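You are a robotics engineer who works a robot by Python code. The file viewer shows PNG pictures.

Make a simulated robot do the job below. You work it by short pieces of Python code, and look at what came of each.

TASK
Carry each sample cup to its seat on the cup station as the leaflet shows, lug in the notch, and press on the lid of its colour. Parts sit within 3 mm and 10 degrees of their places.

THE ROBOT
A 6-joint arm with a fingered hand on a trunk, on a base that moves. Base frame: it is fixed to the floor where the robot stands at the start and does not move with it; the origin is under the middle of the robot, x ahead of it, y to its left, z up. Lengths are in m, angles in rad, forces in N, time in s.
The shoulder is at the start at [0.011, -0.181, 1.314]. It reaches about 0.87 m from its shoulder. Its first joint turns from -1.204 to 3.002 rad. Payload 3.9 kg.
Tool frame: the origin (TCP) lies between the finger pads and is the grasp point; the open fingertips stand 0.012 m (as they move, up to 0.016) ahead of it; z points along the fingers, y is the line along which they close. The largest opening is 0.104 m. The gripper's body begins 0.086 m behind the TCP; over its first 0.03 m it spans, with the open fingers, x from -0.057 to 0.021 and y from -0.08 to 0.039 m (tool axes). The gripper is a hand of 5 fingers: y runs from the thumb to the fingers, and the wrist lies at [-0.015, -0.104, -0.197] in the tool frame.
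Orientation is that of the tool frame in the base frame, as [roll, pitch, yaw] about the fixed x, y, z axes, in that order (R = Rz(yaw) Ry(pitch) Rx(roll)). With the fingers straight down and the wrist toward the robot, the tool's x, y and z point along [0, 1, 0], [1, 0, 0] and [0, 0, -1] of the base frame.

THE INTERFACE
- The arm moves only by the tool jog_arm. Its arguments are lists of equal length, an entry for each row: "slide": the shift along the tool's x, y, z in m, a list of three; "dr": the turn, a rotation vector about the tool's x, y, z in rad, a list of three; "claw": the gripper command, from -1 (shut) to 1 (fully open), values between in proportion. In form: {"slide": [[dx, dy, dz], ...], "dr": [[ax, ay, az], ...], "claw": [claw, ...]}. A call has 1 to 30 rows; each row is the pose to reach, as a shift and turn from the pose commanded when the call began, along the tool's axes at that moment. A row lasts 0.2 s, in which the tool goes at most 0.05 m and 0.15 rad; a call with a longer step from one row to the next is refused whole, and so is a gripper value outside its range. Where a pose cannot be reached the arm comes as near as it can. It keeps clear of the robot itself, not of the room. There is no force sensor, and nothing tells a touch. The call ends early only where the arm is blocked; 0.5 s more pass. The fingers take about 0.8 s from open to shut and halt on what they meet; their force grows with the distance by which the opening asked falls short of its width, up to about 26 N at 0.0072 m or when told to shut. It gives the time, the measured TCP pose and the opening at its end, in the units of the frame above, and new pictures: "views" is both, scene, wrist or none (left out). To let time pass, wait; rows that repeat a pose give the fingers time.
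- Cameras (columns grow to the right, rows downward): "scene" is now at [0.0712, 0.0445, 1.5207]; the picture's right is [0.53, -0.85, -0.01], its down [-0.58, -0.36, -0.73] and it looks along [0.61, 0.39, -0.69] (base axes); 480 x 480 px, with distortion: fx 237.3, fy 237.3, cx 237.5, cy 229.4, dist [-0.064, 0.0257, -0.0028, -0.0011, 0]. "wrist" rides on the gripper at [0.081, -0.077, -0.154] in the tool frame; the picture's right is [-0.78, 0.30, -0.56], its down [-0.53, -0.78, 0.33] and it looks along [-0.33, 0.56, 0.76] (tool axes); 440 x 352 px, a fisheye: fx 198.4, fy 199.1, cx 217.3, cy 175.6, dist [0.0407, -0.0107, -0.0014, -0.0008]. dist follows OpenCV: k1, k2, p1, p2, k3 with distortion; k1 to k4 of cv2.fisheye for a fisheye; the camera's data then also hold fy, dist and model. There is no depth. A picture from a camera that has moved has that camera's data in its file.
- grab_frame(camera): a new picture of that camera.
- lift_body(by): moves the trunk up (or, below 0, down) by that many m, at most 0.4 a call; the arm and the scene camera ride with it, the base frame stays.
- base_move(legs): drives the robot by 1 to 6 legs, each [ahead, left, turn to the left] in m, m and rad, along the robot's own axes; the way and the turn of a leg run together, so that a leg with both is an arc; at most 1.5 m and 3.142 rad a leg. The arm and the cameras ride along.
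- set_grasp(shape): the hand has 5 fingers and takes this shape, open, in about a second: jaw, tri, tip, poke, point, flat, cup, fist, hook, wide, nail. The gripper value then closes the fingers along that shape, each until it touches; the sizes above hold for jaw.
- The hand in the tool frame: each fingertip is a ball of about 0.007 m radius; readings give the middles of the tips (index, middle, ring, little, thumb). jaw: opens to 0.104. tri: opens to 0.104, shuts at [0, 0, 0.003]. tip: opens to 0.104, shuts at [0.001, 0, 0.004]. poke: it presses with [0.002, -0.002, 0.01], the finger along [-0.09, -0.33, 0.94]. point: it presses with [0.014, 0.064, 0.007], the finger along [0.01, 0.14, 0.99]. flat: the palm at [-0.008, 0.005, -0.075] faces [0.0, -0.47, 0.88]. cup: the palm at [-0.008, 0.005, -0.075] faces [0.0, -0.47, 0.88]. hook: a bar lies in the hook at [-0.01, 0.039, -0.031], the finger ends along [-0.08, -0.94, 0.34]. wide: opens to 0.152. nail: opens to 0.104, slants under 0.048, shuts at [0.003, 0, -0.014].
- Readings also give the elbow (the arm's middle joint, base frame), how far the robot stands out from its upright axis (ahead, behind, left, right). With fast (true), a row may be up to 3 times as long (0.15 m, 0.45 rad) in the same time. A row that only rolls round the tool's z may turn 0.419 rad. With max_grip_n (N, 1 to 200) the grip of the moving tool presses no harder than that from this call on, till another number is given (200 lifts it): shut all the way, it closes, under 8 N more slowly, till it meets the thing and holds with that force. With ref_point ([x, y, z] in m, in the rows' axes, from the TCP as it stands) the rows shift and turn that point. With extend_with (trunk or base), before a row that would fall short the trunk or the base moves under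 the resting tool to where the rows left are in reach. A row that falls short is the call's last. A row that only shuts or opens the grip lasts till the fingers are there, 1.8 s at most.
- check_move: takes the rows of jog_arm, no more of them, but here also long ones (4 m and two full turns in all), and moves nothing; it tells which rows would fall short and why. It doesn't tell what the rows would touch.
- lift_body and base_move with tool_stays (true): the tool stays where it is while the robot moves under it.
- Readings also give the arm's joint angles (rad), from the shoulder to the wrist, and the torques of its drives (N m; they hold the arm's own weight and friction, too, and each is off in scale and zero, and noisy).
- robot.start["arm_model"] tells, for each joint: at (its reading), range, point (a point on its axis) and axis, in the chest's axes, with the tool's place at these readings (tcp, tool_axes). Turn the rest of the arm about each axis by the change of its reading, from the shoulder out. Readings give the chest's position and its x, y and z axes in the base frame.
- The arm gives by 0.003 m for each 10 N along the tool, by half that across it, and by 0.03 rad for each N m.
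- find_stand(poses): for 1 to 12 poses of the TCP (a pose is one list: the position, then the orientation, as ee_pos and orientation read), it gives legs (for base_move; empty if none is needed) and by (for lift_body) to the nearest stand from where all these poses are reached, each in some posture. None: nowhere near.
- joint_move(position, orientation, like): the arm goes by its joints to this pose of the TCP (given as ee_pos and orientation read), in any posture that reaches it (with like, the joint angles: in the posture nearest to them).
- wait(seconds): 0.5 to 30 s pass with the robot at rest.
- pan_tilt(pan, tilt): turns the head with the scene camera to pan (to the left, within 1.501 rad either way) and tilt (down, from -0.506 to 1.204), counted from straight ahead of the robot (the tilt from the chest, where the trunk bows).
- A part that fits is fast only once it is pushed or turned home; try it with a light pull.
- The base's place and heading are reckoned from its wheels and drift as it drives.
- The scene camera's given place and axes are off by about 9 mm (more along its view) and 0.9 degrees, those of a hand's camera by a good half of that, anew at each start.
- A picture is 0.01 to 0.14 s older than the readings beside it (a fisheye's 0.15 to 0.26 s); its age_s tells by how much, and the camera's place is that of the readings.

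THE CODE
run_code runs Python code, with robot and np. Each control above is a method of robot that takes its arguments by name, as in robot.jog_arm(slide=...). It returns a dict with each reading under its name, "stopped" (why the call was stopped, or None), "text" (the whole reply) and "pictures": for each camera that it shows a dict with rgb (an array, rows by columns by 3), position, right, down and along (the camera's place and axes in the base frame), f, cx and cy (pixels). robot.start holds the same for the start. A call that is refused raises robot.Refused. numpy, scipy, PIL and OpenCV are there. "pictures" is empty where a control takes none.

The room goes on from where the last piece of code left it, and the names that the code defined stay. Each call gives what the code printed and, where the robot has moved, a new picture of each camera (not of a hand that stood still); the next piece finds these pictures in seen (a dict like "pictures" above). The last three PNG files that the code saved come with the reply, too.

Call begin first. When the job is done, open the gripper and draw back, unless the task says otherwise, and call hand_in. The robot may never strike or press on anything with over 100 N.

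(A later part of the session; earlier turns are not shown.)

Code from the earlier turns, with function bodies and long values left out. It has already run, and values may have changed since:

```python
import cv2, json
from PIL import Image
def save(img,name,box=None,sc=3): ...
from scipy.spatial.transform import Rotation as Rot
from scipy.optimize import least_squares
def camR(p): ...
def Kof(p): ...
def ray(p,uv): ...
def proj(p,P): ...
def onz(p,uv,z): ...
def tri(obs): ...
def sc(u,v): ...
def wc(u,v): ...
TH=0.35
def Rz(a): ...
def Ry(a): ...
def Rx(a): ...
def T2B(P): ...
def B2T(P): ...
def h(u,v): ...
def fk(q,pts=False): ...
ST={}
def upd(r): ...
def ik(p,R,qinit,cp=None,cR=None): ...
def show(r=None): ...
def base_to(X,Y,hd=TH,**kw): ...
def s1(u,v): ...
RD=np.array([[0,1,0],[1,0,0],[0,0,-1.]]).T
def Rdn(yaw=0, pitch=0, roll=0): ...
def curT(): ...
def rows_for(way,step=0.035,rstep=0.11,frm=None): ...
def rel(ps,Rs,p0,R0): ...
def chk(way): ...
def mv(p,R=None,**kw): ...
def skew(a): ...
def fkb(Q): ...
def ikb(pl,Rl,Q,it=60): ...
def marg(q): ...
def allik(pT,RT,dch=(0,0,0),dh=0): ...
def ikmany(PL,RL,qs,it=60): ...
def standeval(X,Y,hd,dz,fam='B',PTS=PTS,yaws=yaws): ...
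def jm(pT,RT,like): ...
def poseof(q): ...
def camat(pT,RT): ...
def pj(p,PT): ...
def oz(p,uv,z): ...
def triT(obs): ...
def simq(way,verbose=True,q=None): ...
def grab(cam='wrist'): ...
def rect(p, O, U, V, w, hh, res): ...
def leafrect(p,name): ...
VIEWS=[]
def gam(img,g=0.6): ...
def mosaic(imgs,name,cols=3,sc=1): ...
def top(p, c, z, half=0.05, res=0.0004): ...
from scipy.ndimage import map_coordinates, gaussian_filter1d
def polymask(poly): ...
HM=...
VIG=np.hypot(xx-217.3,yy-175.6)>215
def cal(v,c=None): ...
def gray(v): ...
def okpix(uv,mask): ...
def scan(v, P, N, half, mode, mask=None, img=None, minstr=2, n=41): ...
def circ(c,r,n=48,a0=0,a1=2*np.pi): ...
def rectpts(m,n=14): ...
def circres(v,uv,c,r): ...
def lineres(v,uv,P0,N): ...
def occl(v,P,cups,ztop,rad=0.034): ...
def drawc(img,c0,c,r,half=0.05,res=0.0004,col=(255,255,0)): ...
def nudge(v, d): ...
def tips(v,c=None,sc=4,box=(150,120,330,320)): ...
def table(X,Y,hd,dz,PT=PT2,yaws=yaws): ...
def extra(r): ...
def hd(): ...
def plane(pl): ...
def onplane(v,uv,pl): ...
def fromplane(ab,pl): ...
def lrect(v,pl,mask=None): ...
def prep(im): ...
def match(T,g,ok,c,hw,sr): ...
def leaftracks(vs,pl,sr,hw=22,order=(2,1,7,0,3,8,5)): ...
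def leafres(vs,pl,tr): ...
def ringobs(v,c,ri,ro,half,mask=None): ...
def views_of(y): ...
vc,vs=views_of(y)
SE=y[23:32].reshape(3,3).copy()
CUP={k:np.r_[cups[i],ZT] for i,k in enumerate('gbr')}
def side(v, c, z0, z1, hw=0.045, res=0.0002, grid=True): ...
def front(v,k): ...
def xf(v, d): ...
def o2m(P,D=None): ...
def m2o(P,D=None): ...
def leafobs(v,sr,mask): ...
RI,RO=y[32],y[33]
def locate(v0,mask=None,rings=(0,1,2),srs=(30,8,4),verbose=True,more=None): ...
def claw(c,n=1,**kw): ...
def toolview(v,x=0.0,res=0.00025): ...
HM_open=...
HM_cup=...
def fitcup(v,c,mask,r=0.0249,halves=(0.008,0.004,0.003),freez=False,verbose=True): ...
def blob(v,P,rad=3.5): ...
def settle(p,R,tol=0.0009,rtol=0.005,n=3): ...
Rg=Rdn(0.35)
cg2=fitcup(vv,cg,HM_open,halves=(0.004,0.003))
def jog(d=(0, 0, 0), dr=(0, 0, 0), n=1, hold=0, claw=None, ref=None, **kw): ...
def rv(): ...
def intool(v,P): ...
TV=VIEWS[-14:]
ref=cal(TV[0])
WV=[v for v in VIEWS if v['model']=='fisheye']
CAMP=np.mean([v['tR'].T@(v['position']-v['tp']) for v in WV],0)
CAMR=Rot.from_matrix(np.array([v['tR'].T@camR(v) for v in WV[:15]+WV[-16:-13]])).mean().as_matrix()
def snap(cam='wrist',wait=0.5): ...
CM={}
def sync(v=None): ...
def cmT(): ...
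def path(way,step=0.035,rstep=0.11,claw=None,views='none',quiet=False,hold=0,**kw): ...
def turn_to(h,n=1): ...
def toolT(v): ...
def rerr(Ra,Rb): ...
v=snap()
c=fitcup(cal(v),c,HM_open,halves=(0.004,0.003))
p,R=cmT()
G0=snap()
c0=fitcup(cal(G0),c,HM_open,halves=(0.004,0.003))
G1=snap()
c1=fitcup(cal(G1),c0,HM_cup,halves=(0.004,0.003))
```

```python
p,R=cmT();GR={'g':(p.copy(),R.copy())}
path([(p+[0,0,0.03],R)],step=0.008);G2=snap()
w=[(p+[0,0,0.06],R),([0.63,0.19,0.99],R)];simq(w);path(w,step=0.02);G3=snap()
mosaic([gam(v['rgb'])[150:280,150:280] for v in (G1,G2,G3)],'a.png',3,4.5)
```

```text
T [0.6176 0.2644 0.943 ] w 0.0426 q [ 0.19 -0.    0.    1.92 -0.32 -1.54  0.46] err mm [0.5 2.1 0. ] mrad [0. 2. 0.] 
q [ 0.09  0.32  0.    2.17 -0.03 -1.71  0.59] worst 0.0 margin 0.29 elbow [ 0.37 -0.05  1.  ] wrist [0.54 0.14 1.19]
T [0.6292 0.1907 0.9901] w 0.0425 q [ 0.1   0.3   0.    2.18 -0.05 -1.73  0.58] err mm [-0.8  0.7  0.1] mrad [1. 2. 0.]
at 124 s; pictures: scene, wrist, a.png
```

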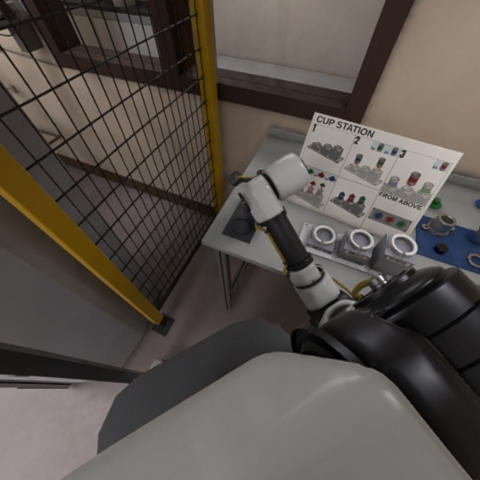

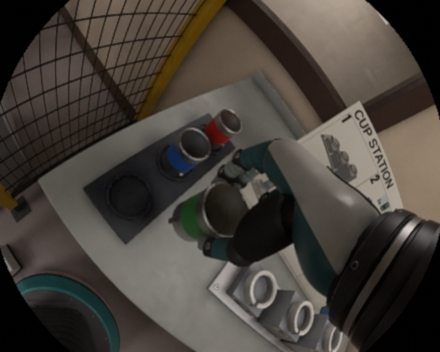

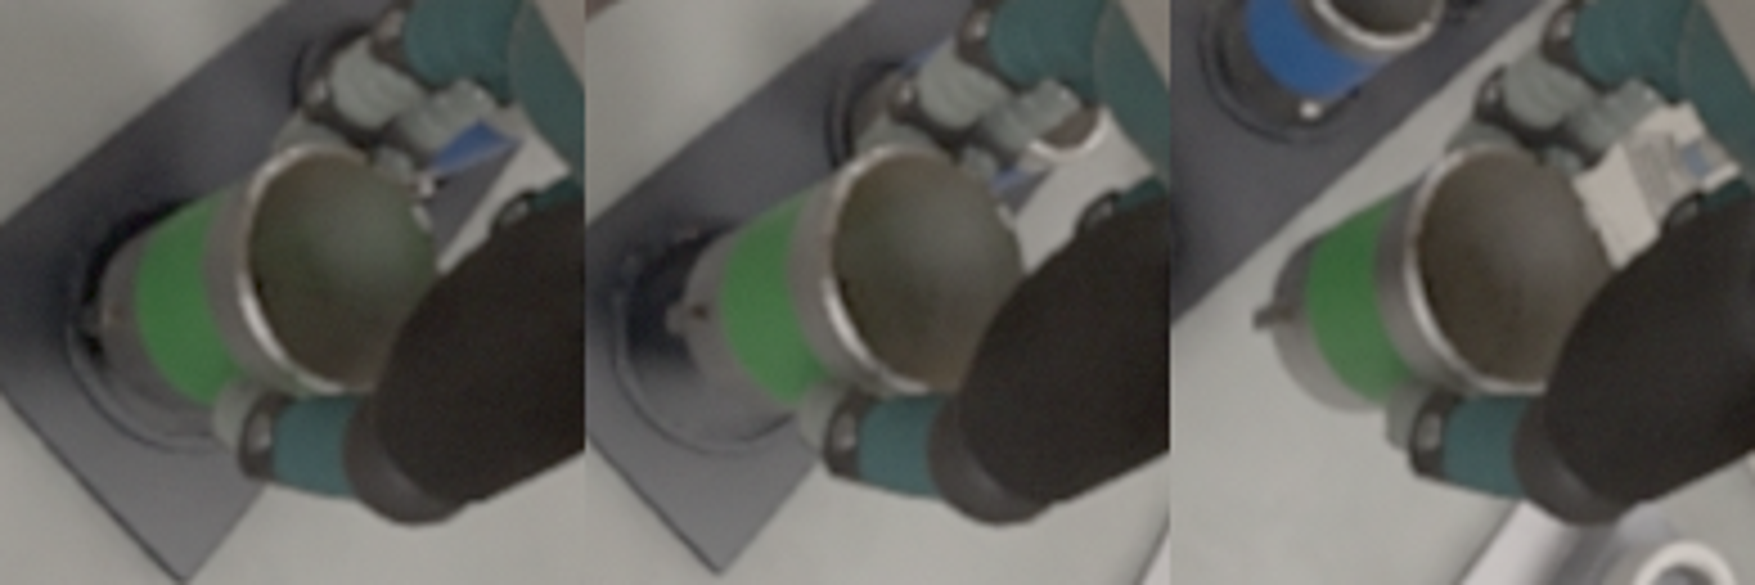

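```python
def chroma(v,k):
    a=v['rgb'].astype(float)+8;i='rgb'.index(k);o=[j for j in range(3) if j!=i]
    return 200*(a[...,i]-a[...,o].mean(2))/a.mean(2)
def chroma_lin(v,k):
    a=v['rgb'].astype(float);i='rgb'.index(k);o=[j for j in range(3) if j!=i]
    return 3*(a[...,i]-a[...,o].mean(2))
def curveres(v,uv,P,Tn):
    a=pj(v,P).reshape(-1,2);t=pj(v,P+1e-4*Tn).reshape(-1,2)-a;t/=np.linalg.norm(t,axis=1)[:,None];e=uv-a
    return e[:,0]*t[:,1]-e[:,1]*t[:,0]
def arc(v,c,r,span,n):
    d=B2T(v['position'])-c;a0=np.arctan2(d[1],d[0]);a=a0+np.linspace(-span,span,n);return a
def ap(c,r,a): return np.array(c)+r*np.c_[np.cos(a),np.sin(a),0*a]
def at(a): return np.c_[-np.sin(a),np.cos(a),0*a]
bp=np.array([0.0252,0.015,0.052])
for half in (0.006,0.004):
    ob=[]
    for k,ids in [('g',[0,1]),('b',[0,1,3,4]),('r',[0,4,5])]:
        for i in ids:
            v=vc[i];a=arc(v,CUP[k],bp[0],1.1,21);im=chroma_lin(v,k)
            for j,md in [(1,'down'),(2,'up')]:
                P=ap(CUP[k]-[0,0,bp[j]],bp[0],a);uv,ii=scan(v,P,np.tile([0,0,1.],(len(P),1)),half,md,img=im,minstr=10)
                if len(ii): ob.append((v,k,j,a[ii],uv))
    o=least_squares(lambda b:np.concatenate([curveres(v,uv,ap(CUP[k]-[0,0,b[j]],b[0],a),at(a)) for v,k,j,a,uv in ob]),bp,loss='soft_l1',f_scale=0.3,x_scale=0.001);bp=o.x
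    print(bp,len(o.fun),np.median(np.abs(o.fun)))
def tooled(v):
    # view expressed so that 'table frame' = upright frame fixed to the tool (x=tool y, y=tool x, z=-tool z), origin at TCP
    vv=cal(v);M=Rz(TH)@RD@v['tR'].T;o=dict(vv);o['position']=M@(vv['position']-v['tp']);o['right'],o['down'],o['along']=(M@camR(vv)).T;return o
CH=0.075
def overlay(v,c,Rc,lug,box=(150,165,260,275),sc=8,rb=0.025):
    im=np.array(Image.fromarray(gam(v['rgb'])).crop(box).resize(((box[2]-box[0])*sc,(box[3]-box[1])*sc),Image.BICUBIC))
    def dots(P,col):
        for u in pj(v,c+np.array(P)@Rc.T).reshape(-1,2): cv2.circle(im,(int((u[0]+.5-box[0])*sc),int((u[1]+.5-box[1])*sc)),1,col,-1)
    a=np.linspace(0,2*np.pi,48);a2=arc(v,c,0,1.45,25)
    dots(ap([0,0,0],0.0249,a),(255,255,0))
    for z,r in[(bp[1],bp[0]),(bp[2],bp[0]),(CH,rb)]: dots(ap([0,0,-z],r,a2),(255,255,0))
    u=np.array([np.cos(lug),np.sin(lug),0]);w=np.array([-u[1],u[0],0])
    dots([u*r+w*s_+[0,0,-z] for r in(0.025,0.030) for s_ in(-.0025,.0025) for z in (0.056,CH)],(255,0,0))
    return im
lug_t=np.radians(139)-0.35
mosaic([overlay(tooled(v),np.array([-0.0005,-0.0005,0.015]),np.eye(3),lug_t) for v in (G2,G3)],'a.png',2,1)
```

```text
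[0.0255 0.014  0.0481] 347 0.117503777559555
[0.0255 0.014  0.0472] 345 0.1268766908569294
at 124 s; pictures: a.png
```

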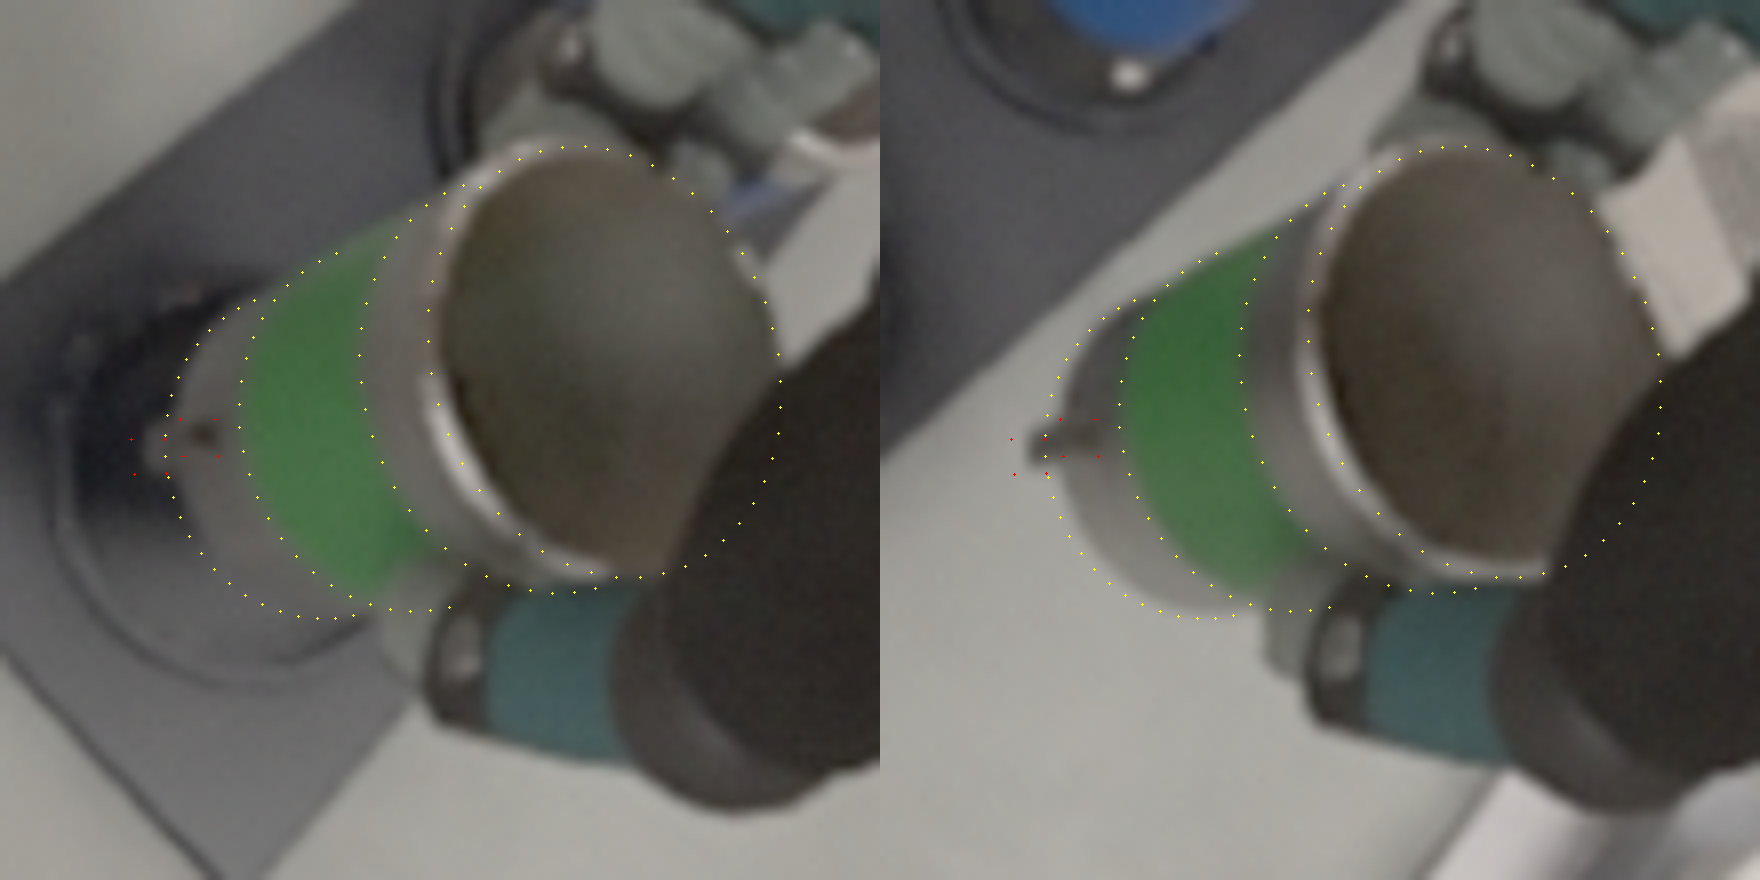

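```python
THUMB=polymask([(195,238),(205,233),(228,238),(236,212),(250,198),(275,190),(440,200),(440,352),(335,352),(290,258),(250,274),(215,266),(193,256)])
def cupcurves(v,x,hb):
    c=x[:3];Rc=Rot.from_rotvec([x[3],x[4],0]).as_matrix();Zc=Rc[:,2];cur=[]
    a=np.linspace(0,2*np.pi,60,endpoint=False);a2=arc(v,c,0,1.25,25);a3=arc(v,c,0,1.4,29)
    rad=lambda a:np.c_[np.cos(a),np.sin(a),0*a]@Rc.T
    cur.append(('rim',c+0.0249*rad(a),at(a)@Rc.T,rad(a)))
    cur.append(('bt',c+bp[0]*rad(a2)-bp[1]*Zc,at(a2)@Rc.T,rad(a2)))
    cur.append(('bb',c+bp[0]*rad(a2)-bp[2]*Zc,at(a2)@Rc.T,rad(a2)))
    d=(B2T(v['position'])-c)@Rc;a0=np.arctan2(d[1],d[0]);da=np.arccos(bp[0]/np.hypot(*d[:2]));zz=np.linspace(0.017,0.045,12)
    for sgn in(-1,1):
        aa=np.full(len(zz),a0+sgn*da);cur.append(('sil',c+bp[0]*rad(aa)-zz[:,None]*Zc,np.tile(Zc,(len(zz),1)),rad(aa)))
    cur.append(('bot',c+hb[0]*rad(a3)-hb[1]*Zc,at(a3)@Rc.T,rad(a3)))
    return cur,a3
HB=np.array([0.0245,0.073])
def fitheld(v,k,x0,lug,mask=THUMB,usebot=True,freehb=False,verbose=True,zsd=0.001,tsd=0.03):
    x=np.r_[x0,HB];im=chroma_lin(v,k)
    for half in(0.004,0.0025,0.0025):
        cur,a3=cupcurves(v,x,x[5:]);ob=[]
        for j,(nm,P,Tn,N) in enumerate(cur):
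            if nm=='rim': uv,ii=scan(v,P,N,half,'ridge',mask=mask,minstr=5)
            elif nm=='bt': uv,ii=scan(v,P,N,half,'up',mask=mask,img=im,minstr=8)
            elif nm in('bb','sil'): uv,ii=scan(v,P,N,half,'down',mask=mask,img=im,minstr=8)
            else:
                if not usebot: continue
                uv,ii=scan(v,P,N,half,'up',mask=mask,minstr=4)
                g=np.abs(np.angle(np.exp(1j*(a3[ii]-lug))))>0.25;uv,ii=uv[g],ii[g]
            if len(ii): ob.append((j,ii,uv))
        def res(x):
            cur,_=cupcurves(v,x,x[5:]);e=np.concatenate([curveres(v,uv,cur[j][1][ii],cur[j][2][ii]) for j,ii,uv in ob]);e=e/np.sqrt(1+np.abs(e)/0.3)
            return np.r_[e/0.3,(x[:5]-x0)/[.01,.01,zsd,tsd,tsd],(x[5:]-HB)/(0.005 if freehb else 1e-5)]
        o=least_squares(res,x,x_scale=0.001,max_nfev=20);x=o.x
    Rc=Rot.from_rotvec([x[3],x[4],0]).as_matrix()
    if verbose: print('held',np.round(x*1000,1),'bottom',np.round((x[:3]-Rc[:,2]*CH)*1000,1),'n',[(cur[j][0],len(ii)) for j,ii,uv in ob],'med',round(np.median(np.abs(o.fun))*.3,2),'sd',np.round(np.sqrt(np.diag(np.linalg.inv(o.jac.T@o.jac)))*1000,1))
    return x,Rc
x0=np.array([0,0,0.015,0,0])
for v in (G0,G1,G2): fitheld(tooled(v),'g',x0,lug_t,usebot=False)
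xh,Rc=fitheld(tooled(G3),'g',x0,lug_t,freehb=True)
def lugstrip(v,c,Rc,a0,z=0.068,span=0.6,r0=0.018,r1=0.036):
    a,r=np.meshgrid(a0+np.arange(-span,span,np.radians(0.1)),np.arange(r1,r0,-0.00005))
    P=c+np.c_[(r*np.cos(a)).ravel(),(r*np.sin(a)).ravel(),np.full(a.size,-z)]@Rc.T
    uv=pj(v,P).reshape(a.shape+(2,)).astype(np.float32);im=gam(cv2.remap(v['rgb'],uv[...,0],uv[...,1],cv2.INTER_CUBIC)).copy()
    m=int(span/np.radians(0.1))
    for d in range(-30,31,5): im[:(30 if d==0 else 12),m+d*10]=(255,255,0)
    im[int((r1-0.025)/0.00005),::10]=(255,255,0);im[int((r1-0.030)/0.00005),::10]=(255,255,0)
    return im
mosaic([lugstrip(tooled(v),xh[:3],Rc,lug_t,z) for v in (G2,G3) for z in (0.072,0.056)],'b.png',2,1)
mosaic([overlay(tooled(v),xh[:3],Rc,lug_t) for v in (G3,)],'a.png',1,1)
```

```text
held [-0.  -0.3 15.2 -4.1 -9.4 24.5 73. ] bottom [  0.7  -0.6 -59.8] n [('rim', 32), ('bt', 15), ('bb', 21), ('sil', 8)] med 0.14 sd [0.3 0.2 0.5 3.5 4.2 0.  0. ]
held [ -0.1  -0.5  14.8  -2.5 -10.9  24.5  73. ] bottom [  0.7  -0.7 -60.2] n [('rim', 31), ('bt', 15), ('bb', 21), ('sil', 7)] med 0.12 sd [0.3 0.2 0.5 3.4 4.1 0.  0. ]
held [-0.1 -0.7 14.5 -7.3 -7.5 24.5 73. ] bottom [  0.5  -1.2 -60.5] n [('rim', 33), ('bt', 15), ('bb', 21), ('sil', 8)] med 0.12 sd [0.3 0.2 0.5 3.5 4.3 0.  0. ]
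held [ -0.8   0.   16.3 -17.7 -14.8  25.   73.5] bottom [  0.3  -1.3 -58.6] n [('rim', 33), ('bt', 15), ('bb', 21), ('sil', 7), ('bot', 23)] med 0.11 sd [0.3 0.2 0.5 2.8 3.2 0.2 0.8]
at 124 s; pictures: b.png, a.png
```

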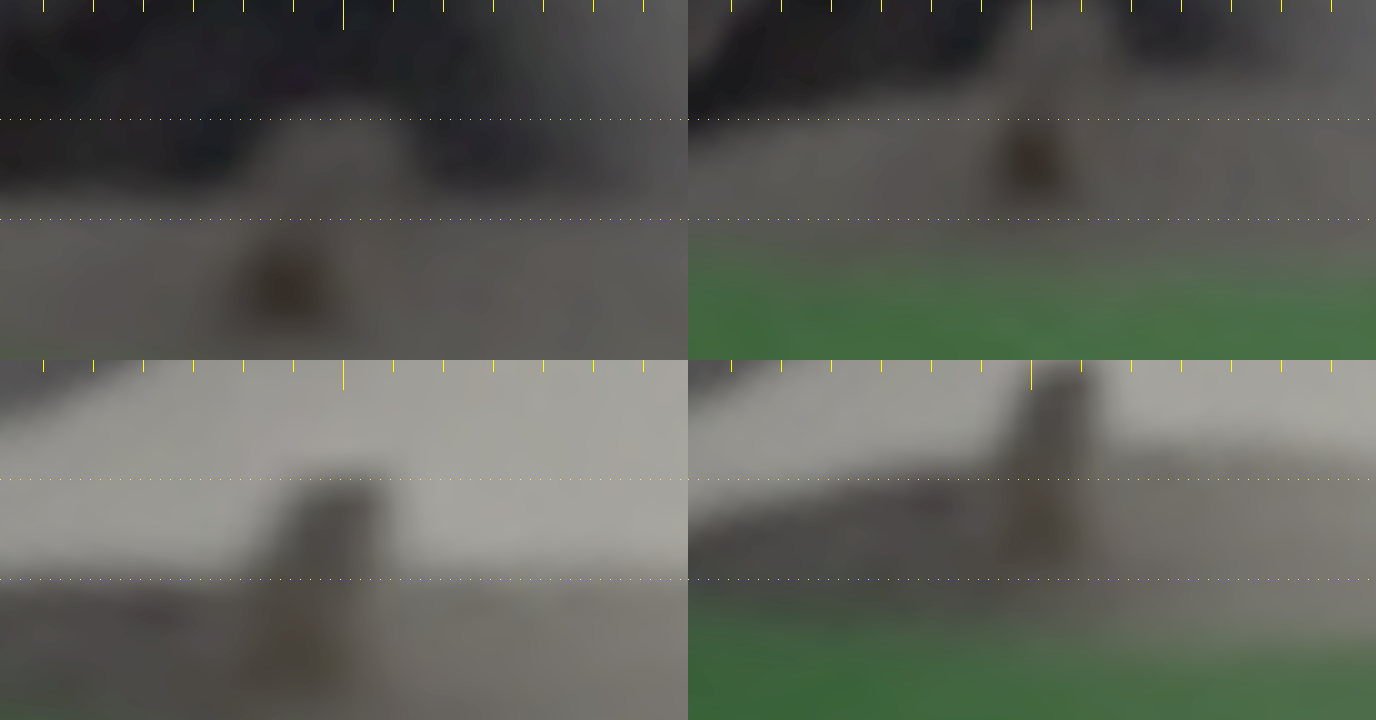

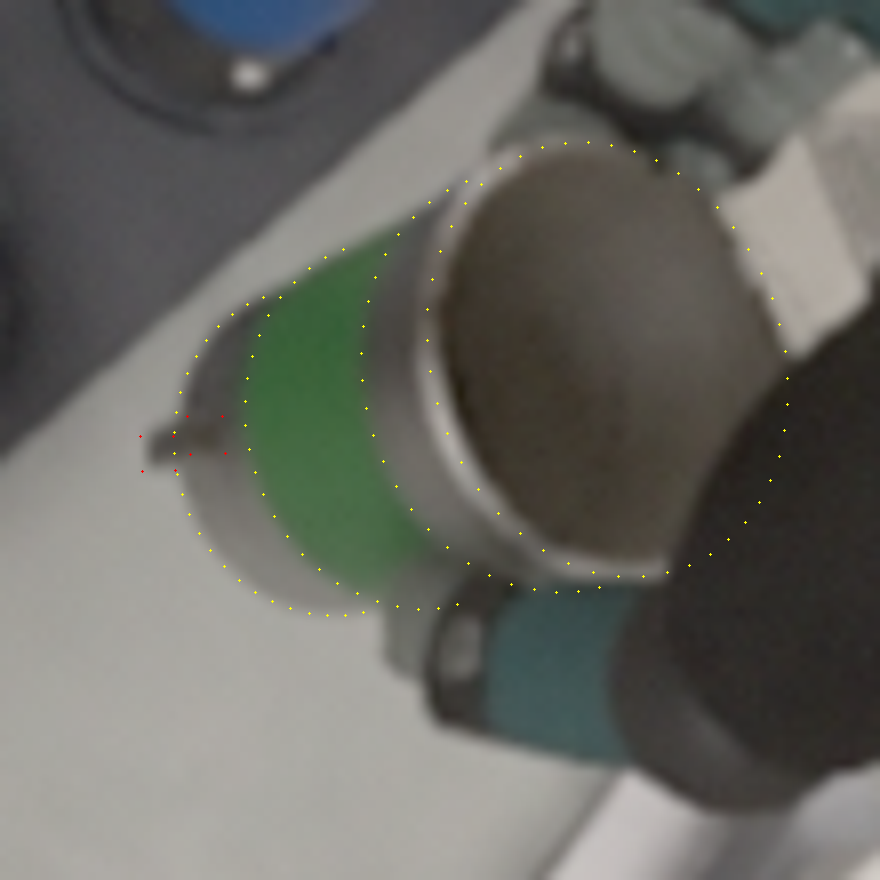

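```python
# notch directions
for k in range(3):
    o_=[]
    for v in vs:
        a=np.pi+np.linspace(-0.4,0.4,161);uv=pj(v,ap(SE[k],0.030,a))
        if not okpix(uv,HM|VIG).all(): continue
        pr=map_coordinates(gray(v),[uv[:,1],uv[:,0]],order=3);d=gaussian_filter1d(pr,4,order=1)
        o_.append((np.degrees(a[d.argmin()]+a[d.argmax()])/2,(a[d.argmax()]-a[d.argmin()])*30))
    print(k,np.round(np.median(o_,0),1),np.round(np.array(o_)[:,0],1))
w=[([0.63,0.23,1.07],Rdn(1.3))];simq(w);path(w,step=0.025,rstep=0.09)
turn_to(0.2)
w=[([0.655,-0.15,1.065],Rdn(1.04))];simq(w);simq(w+[([0.652,-0.194,1.05],Rdn(1.04)),([0.652,-0.194,1.005],Rdn(1.04))])
```

```text
0 [177.1   8.1] [179.4 177.9 177.6 176.3 176.4 176.6 177.  177.1 177.7]
1 [179.1   8.1] [181.4 181.  179.1 177.3 178.1 179.1 178.6 178.9 179.7]
2 [180.6   7.9] [182.9 182.4 180.4 178.4 180.1 180.9 180.3 181.7]
q [ 0.25  0.81  0.    2.17  0.97 -1.55  0.1 ] worst 0.0 margin 0.28 elbow [ 0.49 -0.11  1.1 ] wrist [0.62 0.13 1.27]
T [0.6303 0.2307 1.0697] w 0.0425 q [ 0.26  0.8   0.    2.18  0.97 -1.56  0.1 ] err mm [ 0.3  0.7 -0.3] mrad [1. 5. 8.] 
turn None [] base [0.1042 0.083  0.    ] 0.22 tcp [ 0.6113 -0.1299  1.0703]
q [ 0.48  0.75  0.    1.82  1.22 -1.66 -0.47] worst 0.0 margin 0.35 elbow [ 0.34 -0.29  1.11] wrist [ 0.62 -0.25  1.26]
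q [ 0.34  0.84  0.    1.72  1.28 -1.49 -0.63] worst 0.0 margin 0.35 elbow [ 0.31 -0.31  1.11] wrist [ 0.61 -0.29  1.2 ]
at 129 s; pictures: scene, wrist
```

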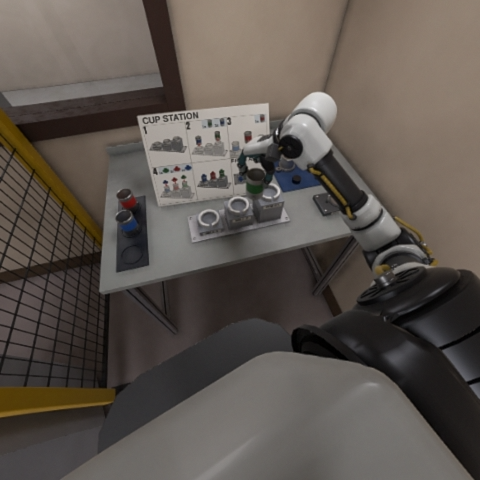

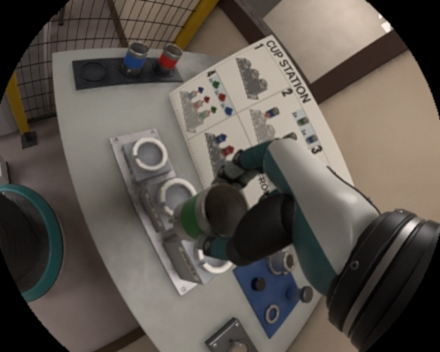

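```python
HM_held=HM_cup|polymask([(163,212),(172,198),(205,180),(250,180),(250,250),(195,250),(172,240)])|THUMB
NOTCH=np.radians(178.5)
v=snap();vm=locate(v,HM_held|VIG,rings=(0,));DM=vm['D'];print(DM)
def mapsync(vm):
    # commanded pose := seen pose, in the odometry frame given by DM
    p,R=toolT(vm);CM['p']=T2B(m2o(p));CM['R']=Rz(TH-DM[2])@R
def pathm(way,**kw): return path([(m2o(p),Rz(-DM[2])@R) for p,R in way],**kw)
def simm(way,**kw): return simq([(m2o(p),Rz(-DM[2])@R) for p,R in way],**kw)
mapsync(vm)
def heldpose(v,k,x0,lug,**kw):
    x,Rc=fitheld(tooled(v),k,x0,lug,**kw);return x[:5],Rc
HB=np.array([0.025,0.0735])
def target(seat,above,bot,lug,tilt=(0,0)):
    # tool pose that puts cup bottom 'above' the ring top
    Rc=Rot.from_rotvec([tilt[0],tilt[1],0]).as_matrix()
    U=Rz(NOTCH-lug)@Rc.T
    return SE[seat]+[0,0,above]-U@np.array(bot),U@RD
bot=np.array([0.0002,-0.0009,-0.060])
pathm([target(2,0.04,bot,lug_t),target(2,0.015,bot,lug_t)],step=0.02,rstep=0.08,hold=1)
v=snap();vm=locate(v,HM_held|VIG,srs=(8,4,4));xh,Rc=heldpose(v,'g',x0,lug_t,usebot=False)
def report(vm,seat,bot,lug):
    p,R=toolT(vm);U=R@RD.T;b=p+U@bot;l=U@[np.cos(lug),np.sin(lug),0]
    print('cup bottom - ring top (mm)',np.round((b-SE[seat])*1000,1),'lug-notch deg',round(np.degrees(np.angle(np.exp(1j*(np.arctan2(l[1],l[0])-NOTCH)))),1),'tool tilt',np.round(U[:2,2]*1000,1))
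report(vm,2,bot,lug_t)
def ringover(vm,seat,box=(130,165,260,295),sc=7,dots=True):
    im=np.array(Image.fromarray(gam(vm['rgb'],0.7)).crop(box).resize(((box[2]-box[0])*sc,(box[3]-box[1])*sc),Image.BICUBIC))
    a=np.linspace(0,2*np.pi,60)
    if dots:
      for r_ in(RI,RO):
        for u in pj(vm,ap(SE[seat],r_,a)): cv2.circle(im,(int((u[0]+.5-box[0])*sc),int((u[1]+.5-box[1])*sc)),1,(255,255,0),-1)
    return im
Image.fromarray(ringover(vm,2)).save('a.png')
```

```text
locate: leaf 32 ring 80 med 0.09 d [-0.   1.2  1.   0.7 -1.   0.2] sd [0.5 0.5 0.5 1.5 1.7 1.6] toolmap [ 0.6113 -0.1284  1.0708]
[-0.      0.0011  0.0002]
T [ 0.6514 -0.1945  1.0405] w 0.0414 q [ 0.38  0.88  0.    1.77  1.31 -1.53 -0.55] err mm [ 0.1  0.7 -0.7] mrad [-5.  2. -4.] 
locate: leaf 31 ring 166 med 0.14 d [-0.6  1.8  0.3  0.3 -1.3  0.6] sd [0.4 0.3 0.5 1.4 1.4 1.2] toolmap [ 0.6513 -0.1934  1.0408]
held [ -0.2  -0.7  15.3 -21.7  -9.   25.   73.5] bottom [  0.5  -2.3 -59.7] n [('rim', 32), ('bt', 14), ('bb', 20), ('sil', 7)] med 0.15 sd [0.4 0.3 0.7 3.7 5.6 0.  0. ]
cup bottom - ring top (mm) [-0.   0.4 14.6] lug-notch deg -0.2 tool tilt [0.4 3.4]
at 133 s; pictures: scene, wrist, a.png
```

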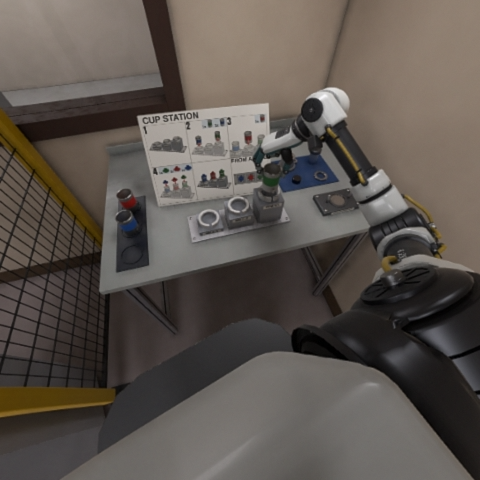

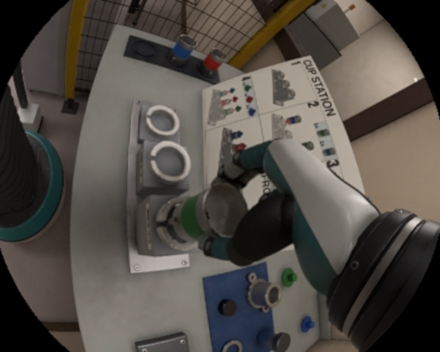

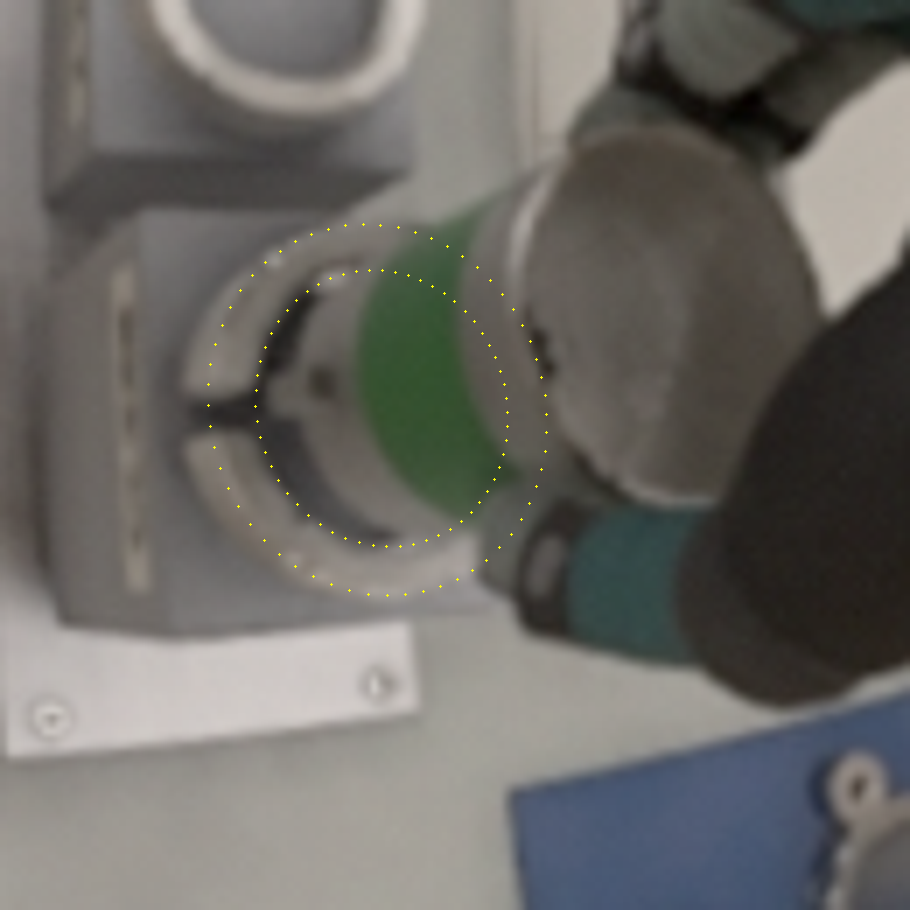

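```python
H1=v
for vv_ in (G2,G3,H1):
    heldpose(tooled(vv_) if False else vv_,'g',np.array([0,-0.0005,0.015,0,0]),lug_t,usebot=False,zsd=0.0002)
    print(vv_['tips'][[0,1,4]].ravel())
bot=np.array([0.0002,-0.0015,-0.060]);tilt=(-0.01,0)
DM=vm['D'];mapsync(vm)
pathm([target(2,0.003,bot,lug_t,tilt)],step=0.006,hold=1)
v=snap();vm=locate(v,HM_held|VIG,srs=(6,4,4));xh,Rc=heldpose(v,'g',np.array([0,-0.0005,0.015,0,0]),lug_t,usebot=False,zsd=0.0002);report(vm,2,bot,lug_t)
def seatview(vm,seat):
    im=gam(top(vm,SE[seat],SE[seat][2],0.04,0.0001),0.7).copy()
    for r_ in(RI,): im=drawc(im,SE[seat],SE[seat],r_,0.04,0.0001)
    return im
mosaic([ringover(vm,2,dots=False),seatview(vm,2)],'a.png',2,1)
```

```text
held [-0.3 -0.5 15.  -8.  -8.3 25.  73.5] bottom [  0.3  -1.1 -60. ] n [('rim', 33), ('bt', 15), ('bb', 21), ('sil', 8)] med 0.12 sd [0.1 0.1 0.2 3.3 4.2 0.  0. ]
[ 0.0085  0.0282  0.0039 -0.0083  0.0289  0.004   0.0007 -0.0311  0.0032]
held [ -0.2  -0.4  15.1 -18.6  -8.   25.   73.5] bottom [  0.4  -1.8 -59.9] n [('rim', 32), ('bt', 15), ('bb', 21), ('sil', 7)] med 0.14 sd [0.1 0.1 0.2 3.6 4.2 0.  0. ]
[ 0.0085  0.0282  0.0039 -0.0083  0.0289  0.004   0.0007 -0.0311  0.0032]
held [ -0.   -0.8  15.  -21.2  -8.4  25.   73.5] bottom [  0.6  -2.4 -60. ] n [('rim', 32), ('bt', 14), ('bb', 20), ('sil', 7)] med 0.15 sd [0.2 0.1 0.2 3.5 5.3 0.  0. ]
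[ 0.0082  0.0285  0.0045 -0.0087  0.0288  0.0037 -0.0009 -0.031   0.0025]
T [ 0.6509 -0.1962  1.0295] w 0.0414 q [ 0.37  0.87  0.    1.75  1.32 -1.52 -0.58] err mm [-1.  -0.4  0.3] mrad [3. 0. 5.] 
locate: leaf 32 ring 160 med 0.14 d [ 0.3  1.3 -0.1 -0.1 -0.6  3.8] sd [0.3 0.3 0.5 1.3 1.4 1.1] toolmap [ 0.651  -0.1949  1.03  ]
held [ -0.1  -0.7  15.  -25.2  -0.3  25.   73.5] bottom [ -0.   -2.6 -60. ] n [('rim', 30), ('bt', 13), ('bb', 20), ('sil', 5)] med 0.16 sd [0.2 0.1 0.2 3.2 5.5 0.  0. ]
cup bottom - ring top (mm) [-0.3 -0.7  3.8] lug-notch deg 0.4 tool tilt [ 8.2 -8.9]
at 134 s; pictures: scene, wrist, a.png
```

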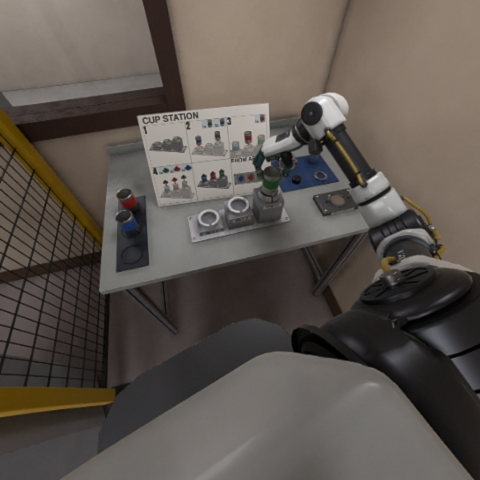

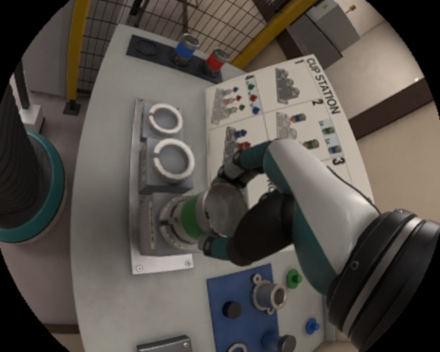

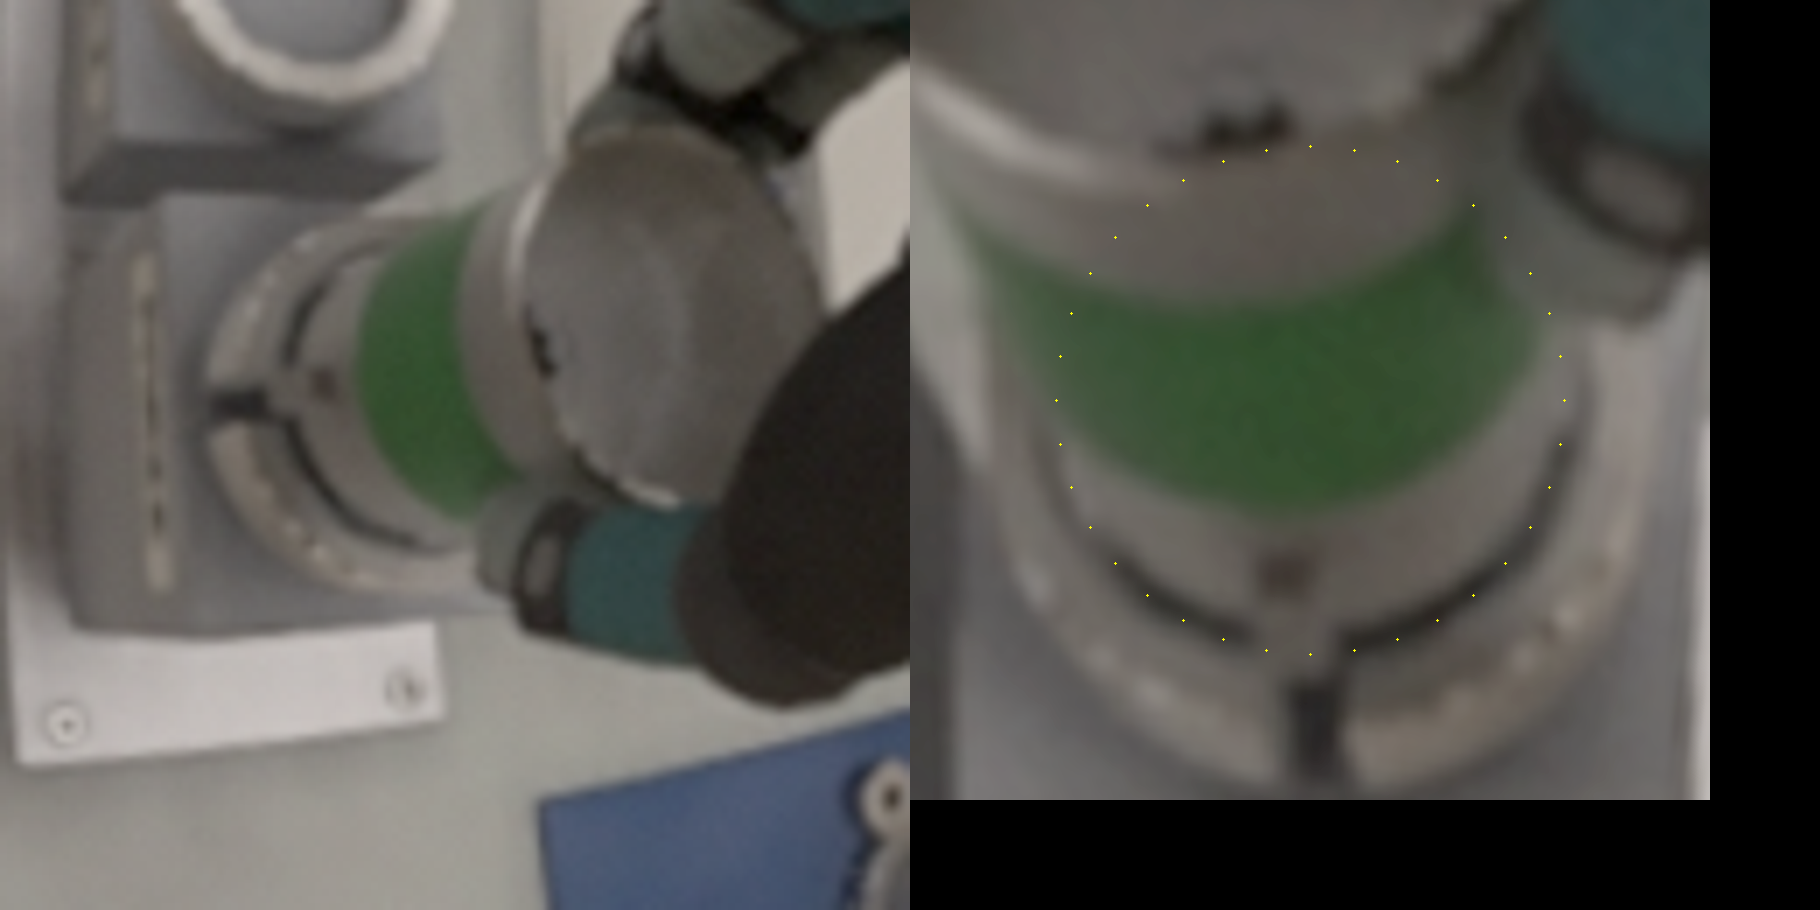

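```python
def strip(vm,c,z,a0=NOTCH,span=0.5,r0=0.018,r1=0.040):
    a,r=np.meshgrid(a0+np.arange(-span,span,np.radians(0.1)),np.arange(r0,r1,0.00006))
    P=np.c_[c[0]+(r*np.cos(a)).ravel(),c[1]+(r*np.sin(a)).ravel(),np.full(a.size,z)]
    uv=pj(vm,P).reshape(a.shape+(2,)).astype(np.float32);im=cv2.remap(vm['rgb'],uv[...,0],uv[...,1],cv2.INTER_CUBIC).astype(float)
    lo,hi=np.percentile(im,[1,99]);im=(np.clip((im-lo)/(hi-lo),0,1)**0.8*255).astype(np.uint8)
    m=int(span/np.radians(0.1))
    for d in range(-25,26,5): im[:(30 if d==0 else 12),m+d*10]=(255,255,0)
    im[::10,m]=(255,255,0)
    im[int((0.025-r0)/0.00006),::10]=(255,255,0);im[int((0.030-r0)/0.00006),::10]=(255,255,0);im[int((0.034-r0)/0.00006),::10]=(255,255,0)
    return im
zs=SE[2][2]
mosaic([strip(vm,SE[2],zs+dz) for dz in (0,0.006,0.023)],'a.png',3,1)
print(B2T(vm['position'])-SE[2])
```

```text
[-0.1111 -0.0278  0.2193]
at 134 s; pictures: a.png
```

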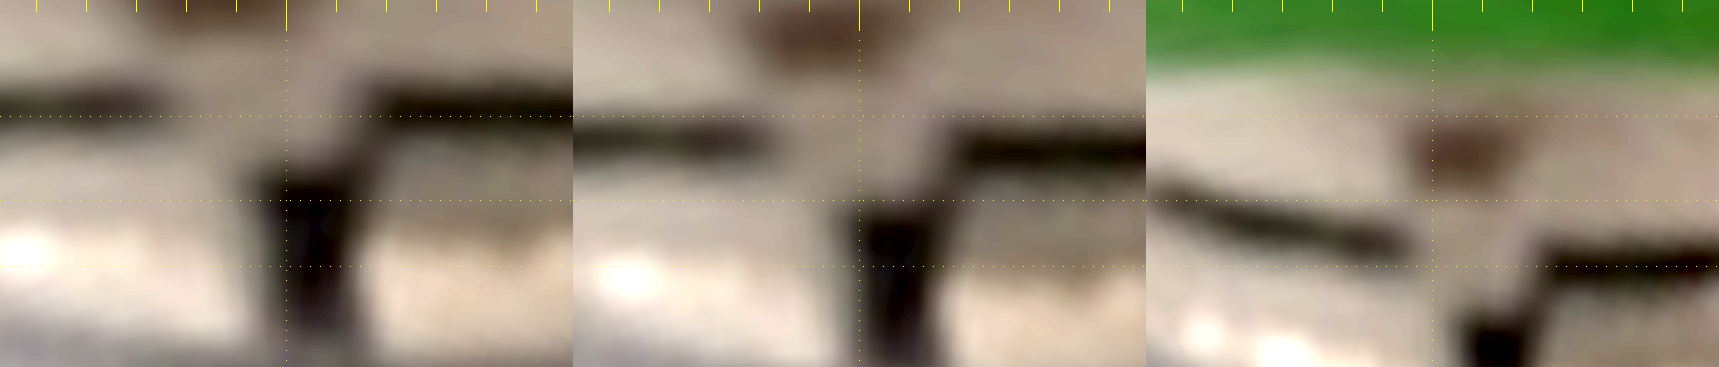

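```python
bot=np.array([0.0002,-0.0020,-0.060])
DM=vm['D'];mapsync(vm);ims=[]
xprev=xh
for ab in (-0.002,-0.007):
    pathm([target(2,ab,bot,lug_t,tilt)],step=0.002,hold=1)
    v=snap();vm=locate(v,HM_held|VIG,srs=(5,4),rings=(0,1));xh,Rc=heldpose(v,'g',np.array([0,-0.0005,0.015,0,0]),lug_t,usebot=False,zsd=0.002);report(vm,2,bot,lug_t);print(ST['r']['joint torques'])
    ims.append(ringover(vm,2,dots=False))
    if xh[2]>0.0175: print('slipped');break
mosaic(ims,'a.png',2,1)
```

```text
T [ 0.6502 -0.1942  1.0241] w 0.0414 q [ 0.36  0.87  0.    1.75  1.31 -1.51 -0.58] err mm [-0.4  0.7 -0.1] mrad [ 5.  1. -0.] 
locate: leaf 34 ring 160 med 0.14 d [-0.3  0.4 -0.  -0.  -1.   1.9] sd [0.3 0.3 0.5 1.2 1.4 1.2] toolmap [ 0.6502 -0.1936  1.0237]
held [  1.4  -1.6  12.3 -17.3   8.8  25.   73.5] bottom [  0.7  -2.9 -62.7] n [('rim', 27), ('bt', 13), ('bb', 21), ('sil', 6)] med 0.12 sd [0.4 0.3 0.7 3.6 4.7 0.  0. ]
cup bottom - ring top (mm) [-0.7  0.4 -2.6] lug-notch deg -0.1 tool tilt [ 9.8 -9.3]
[12.1, 14.0, 0.89, 5.51, -0.28, 0.61, -0.12]
T [ 0.6493 -0.1956  1.0192] w 0.0416 q [ 0.35  0.86  0.    1.74  1.31 -1.5  -0.58] err mm [-1.3 -0.6 -0. ] mrad [ 3.  2. -0.] 
locate: leaf 36 ring 160 med 0.15 d [ 1.2  1.2 -0.2  0.6 -0.6  0.1] sd [0.3 0.3 0.5 1.2 1.4 1.2] toolmap [ 0.6504 -0.1934  1.0184]
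held [  1.2  -0.9  11.7 -45.7   4.5  25.   73.5] bottom [  0.9  -4.3 -63.2] n [('rim', 29), ('bt', 13), ('bb', 20), ('sil', 6)] med 0.15 sd [0.4 0.3 0.8 3.7 5.7 0.  0. ]
cup bottom - ring top (mm) [-0.5  0.5 -7.8] lug-notch deg -0.2 tool tilt [ 8.2 -8.6]
[11.91, 12.88, 0.72, 5.85, -0.18, 0.64, -0.11]
at 137 s; pictures: scene, wrist, a.png
```

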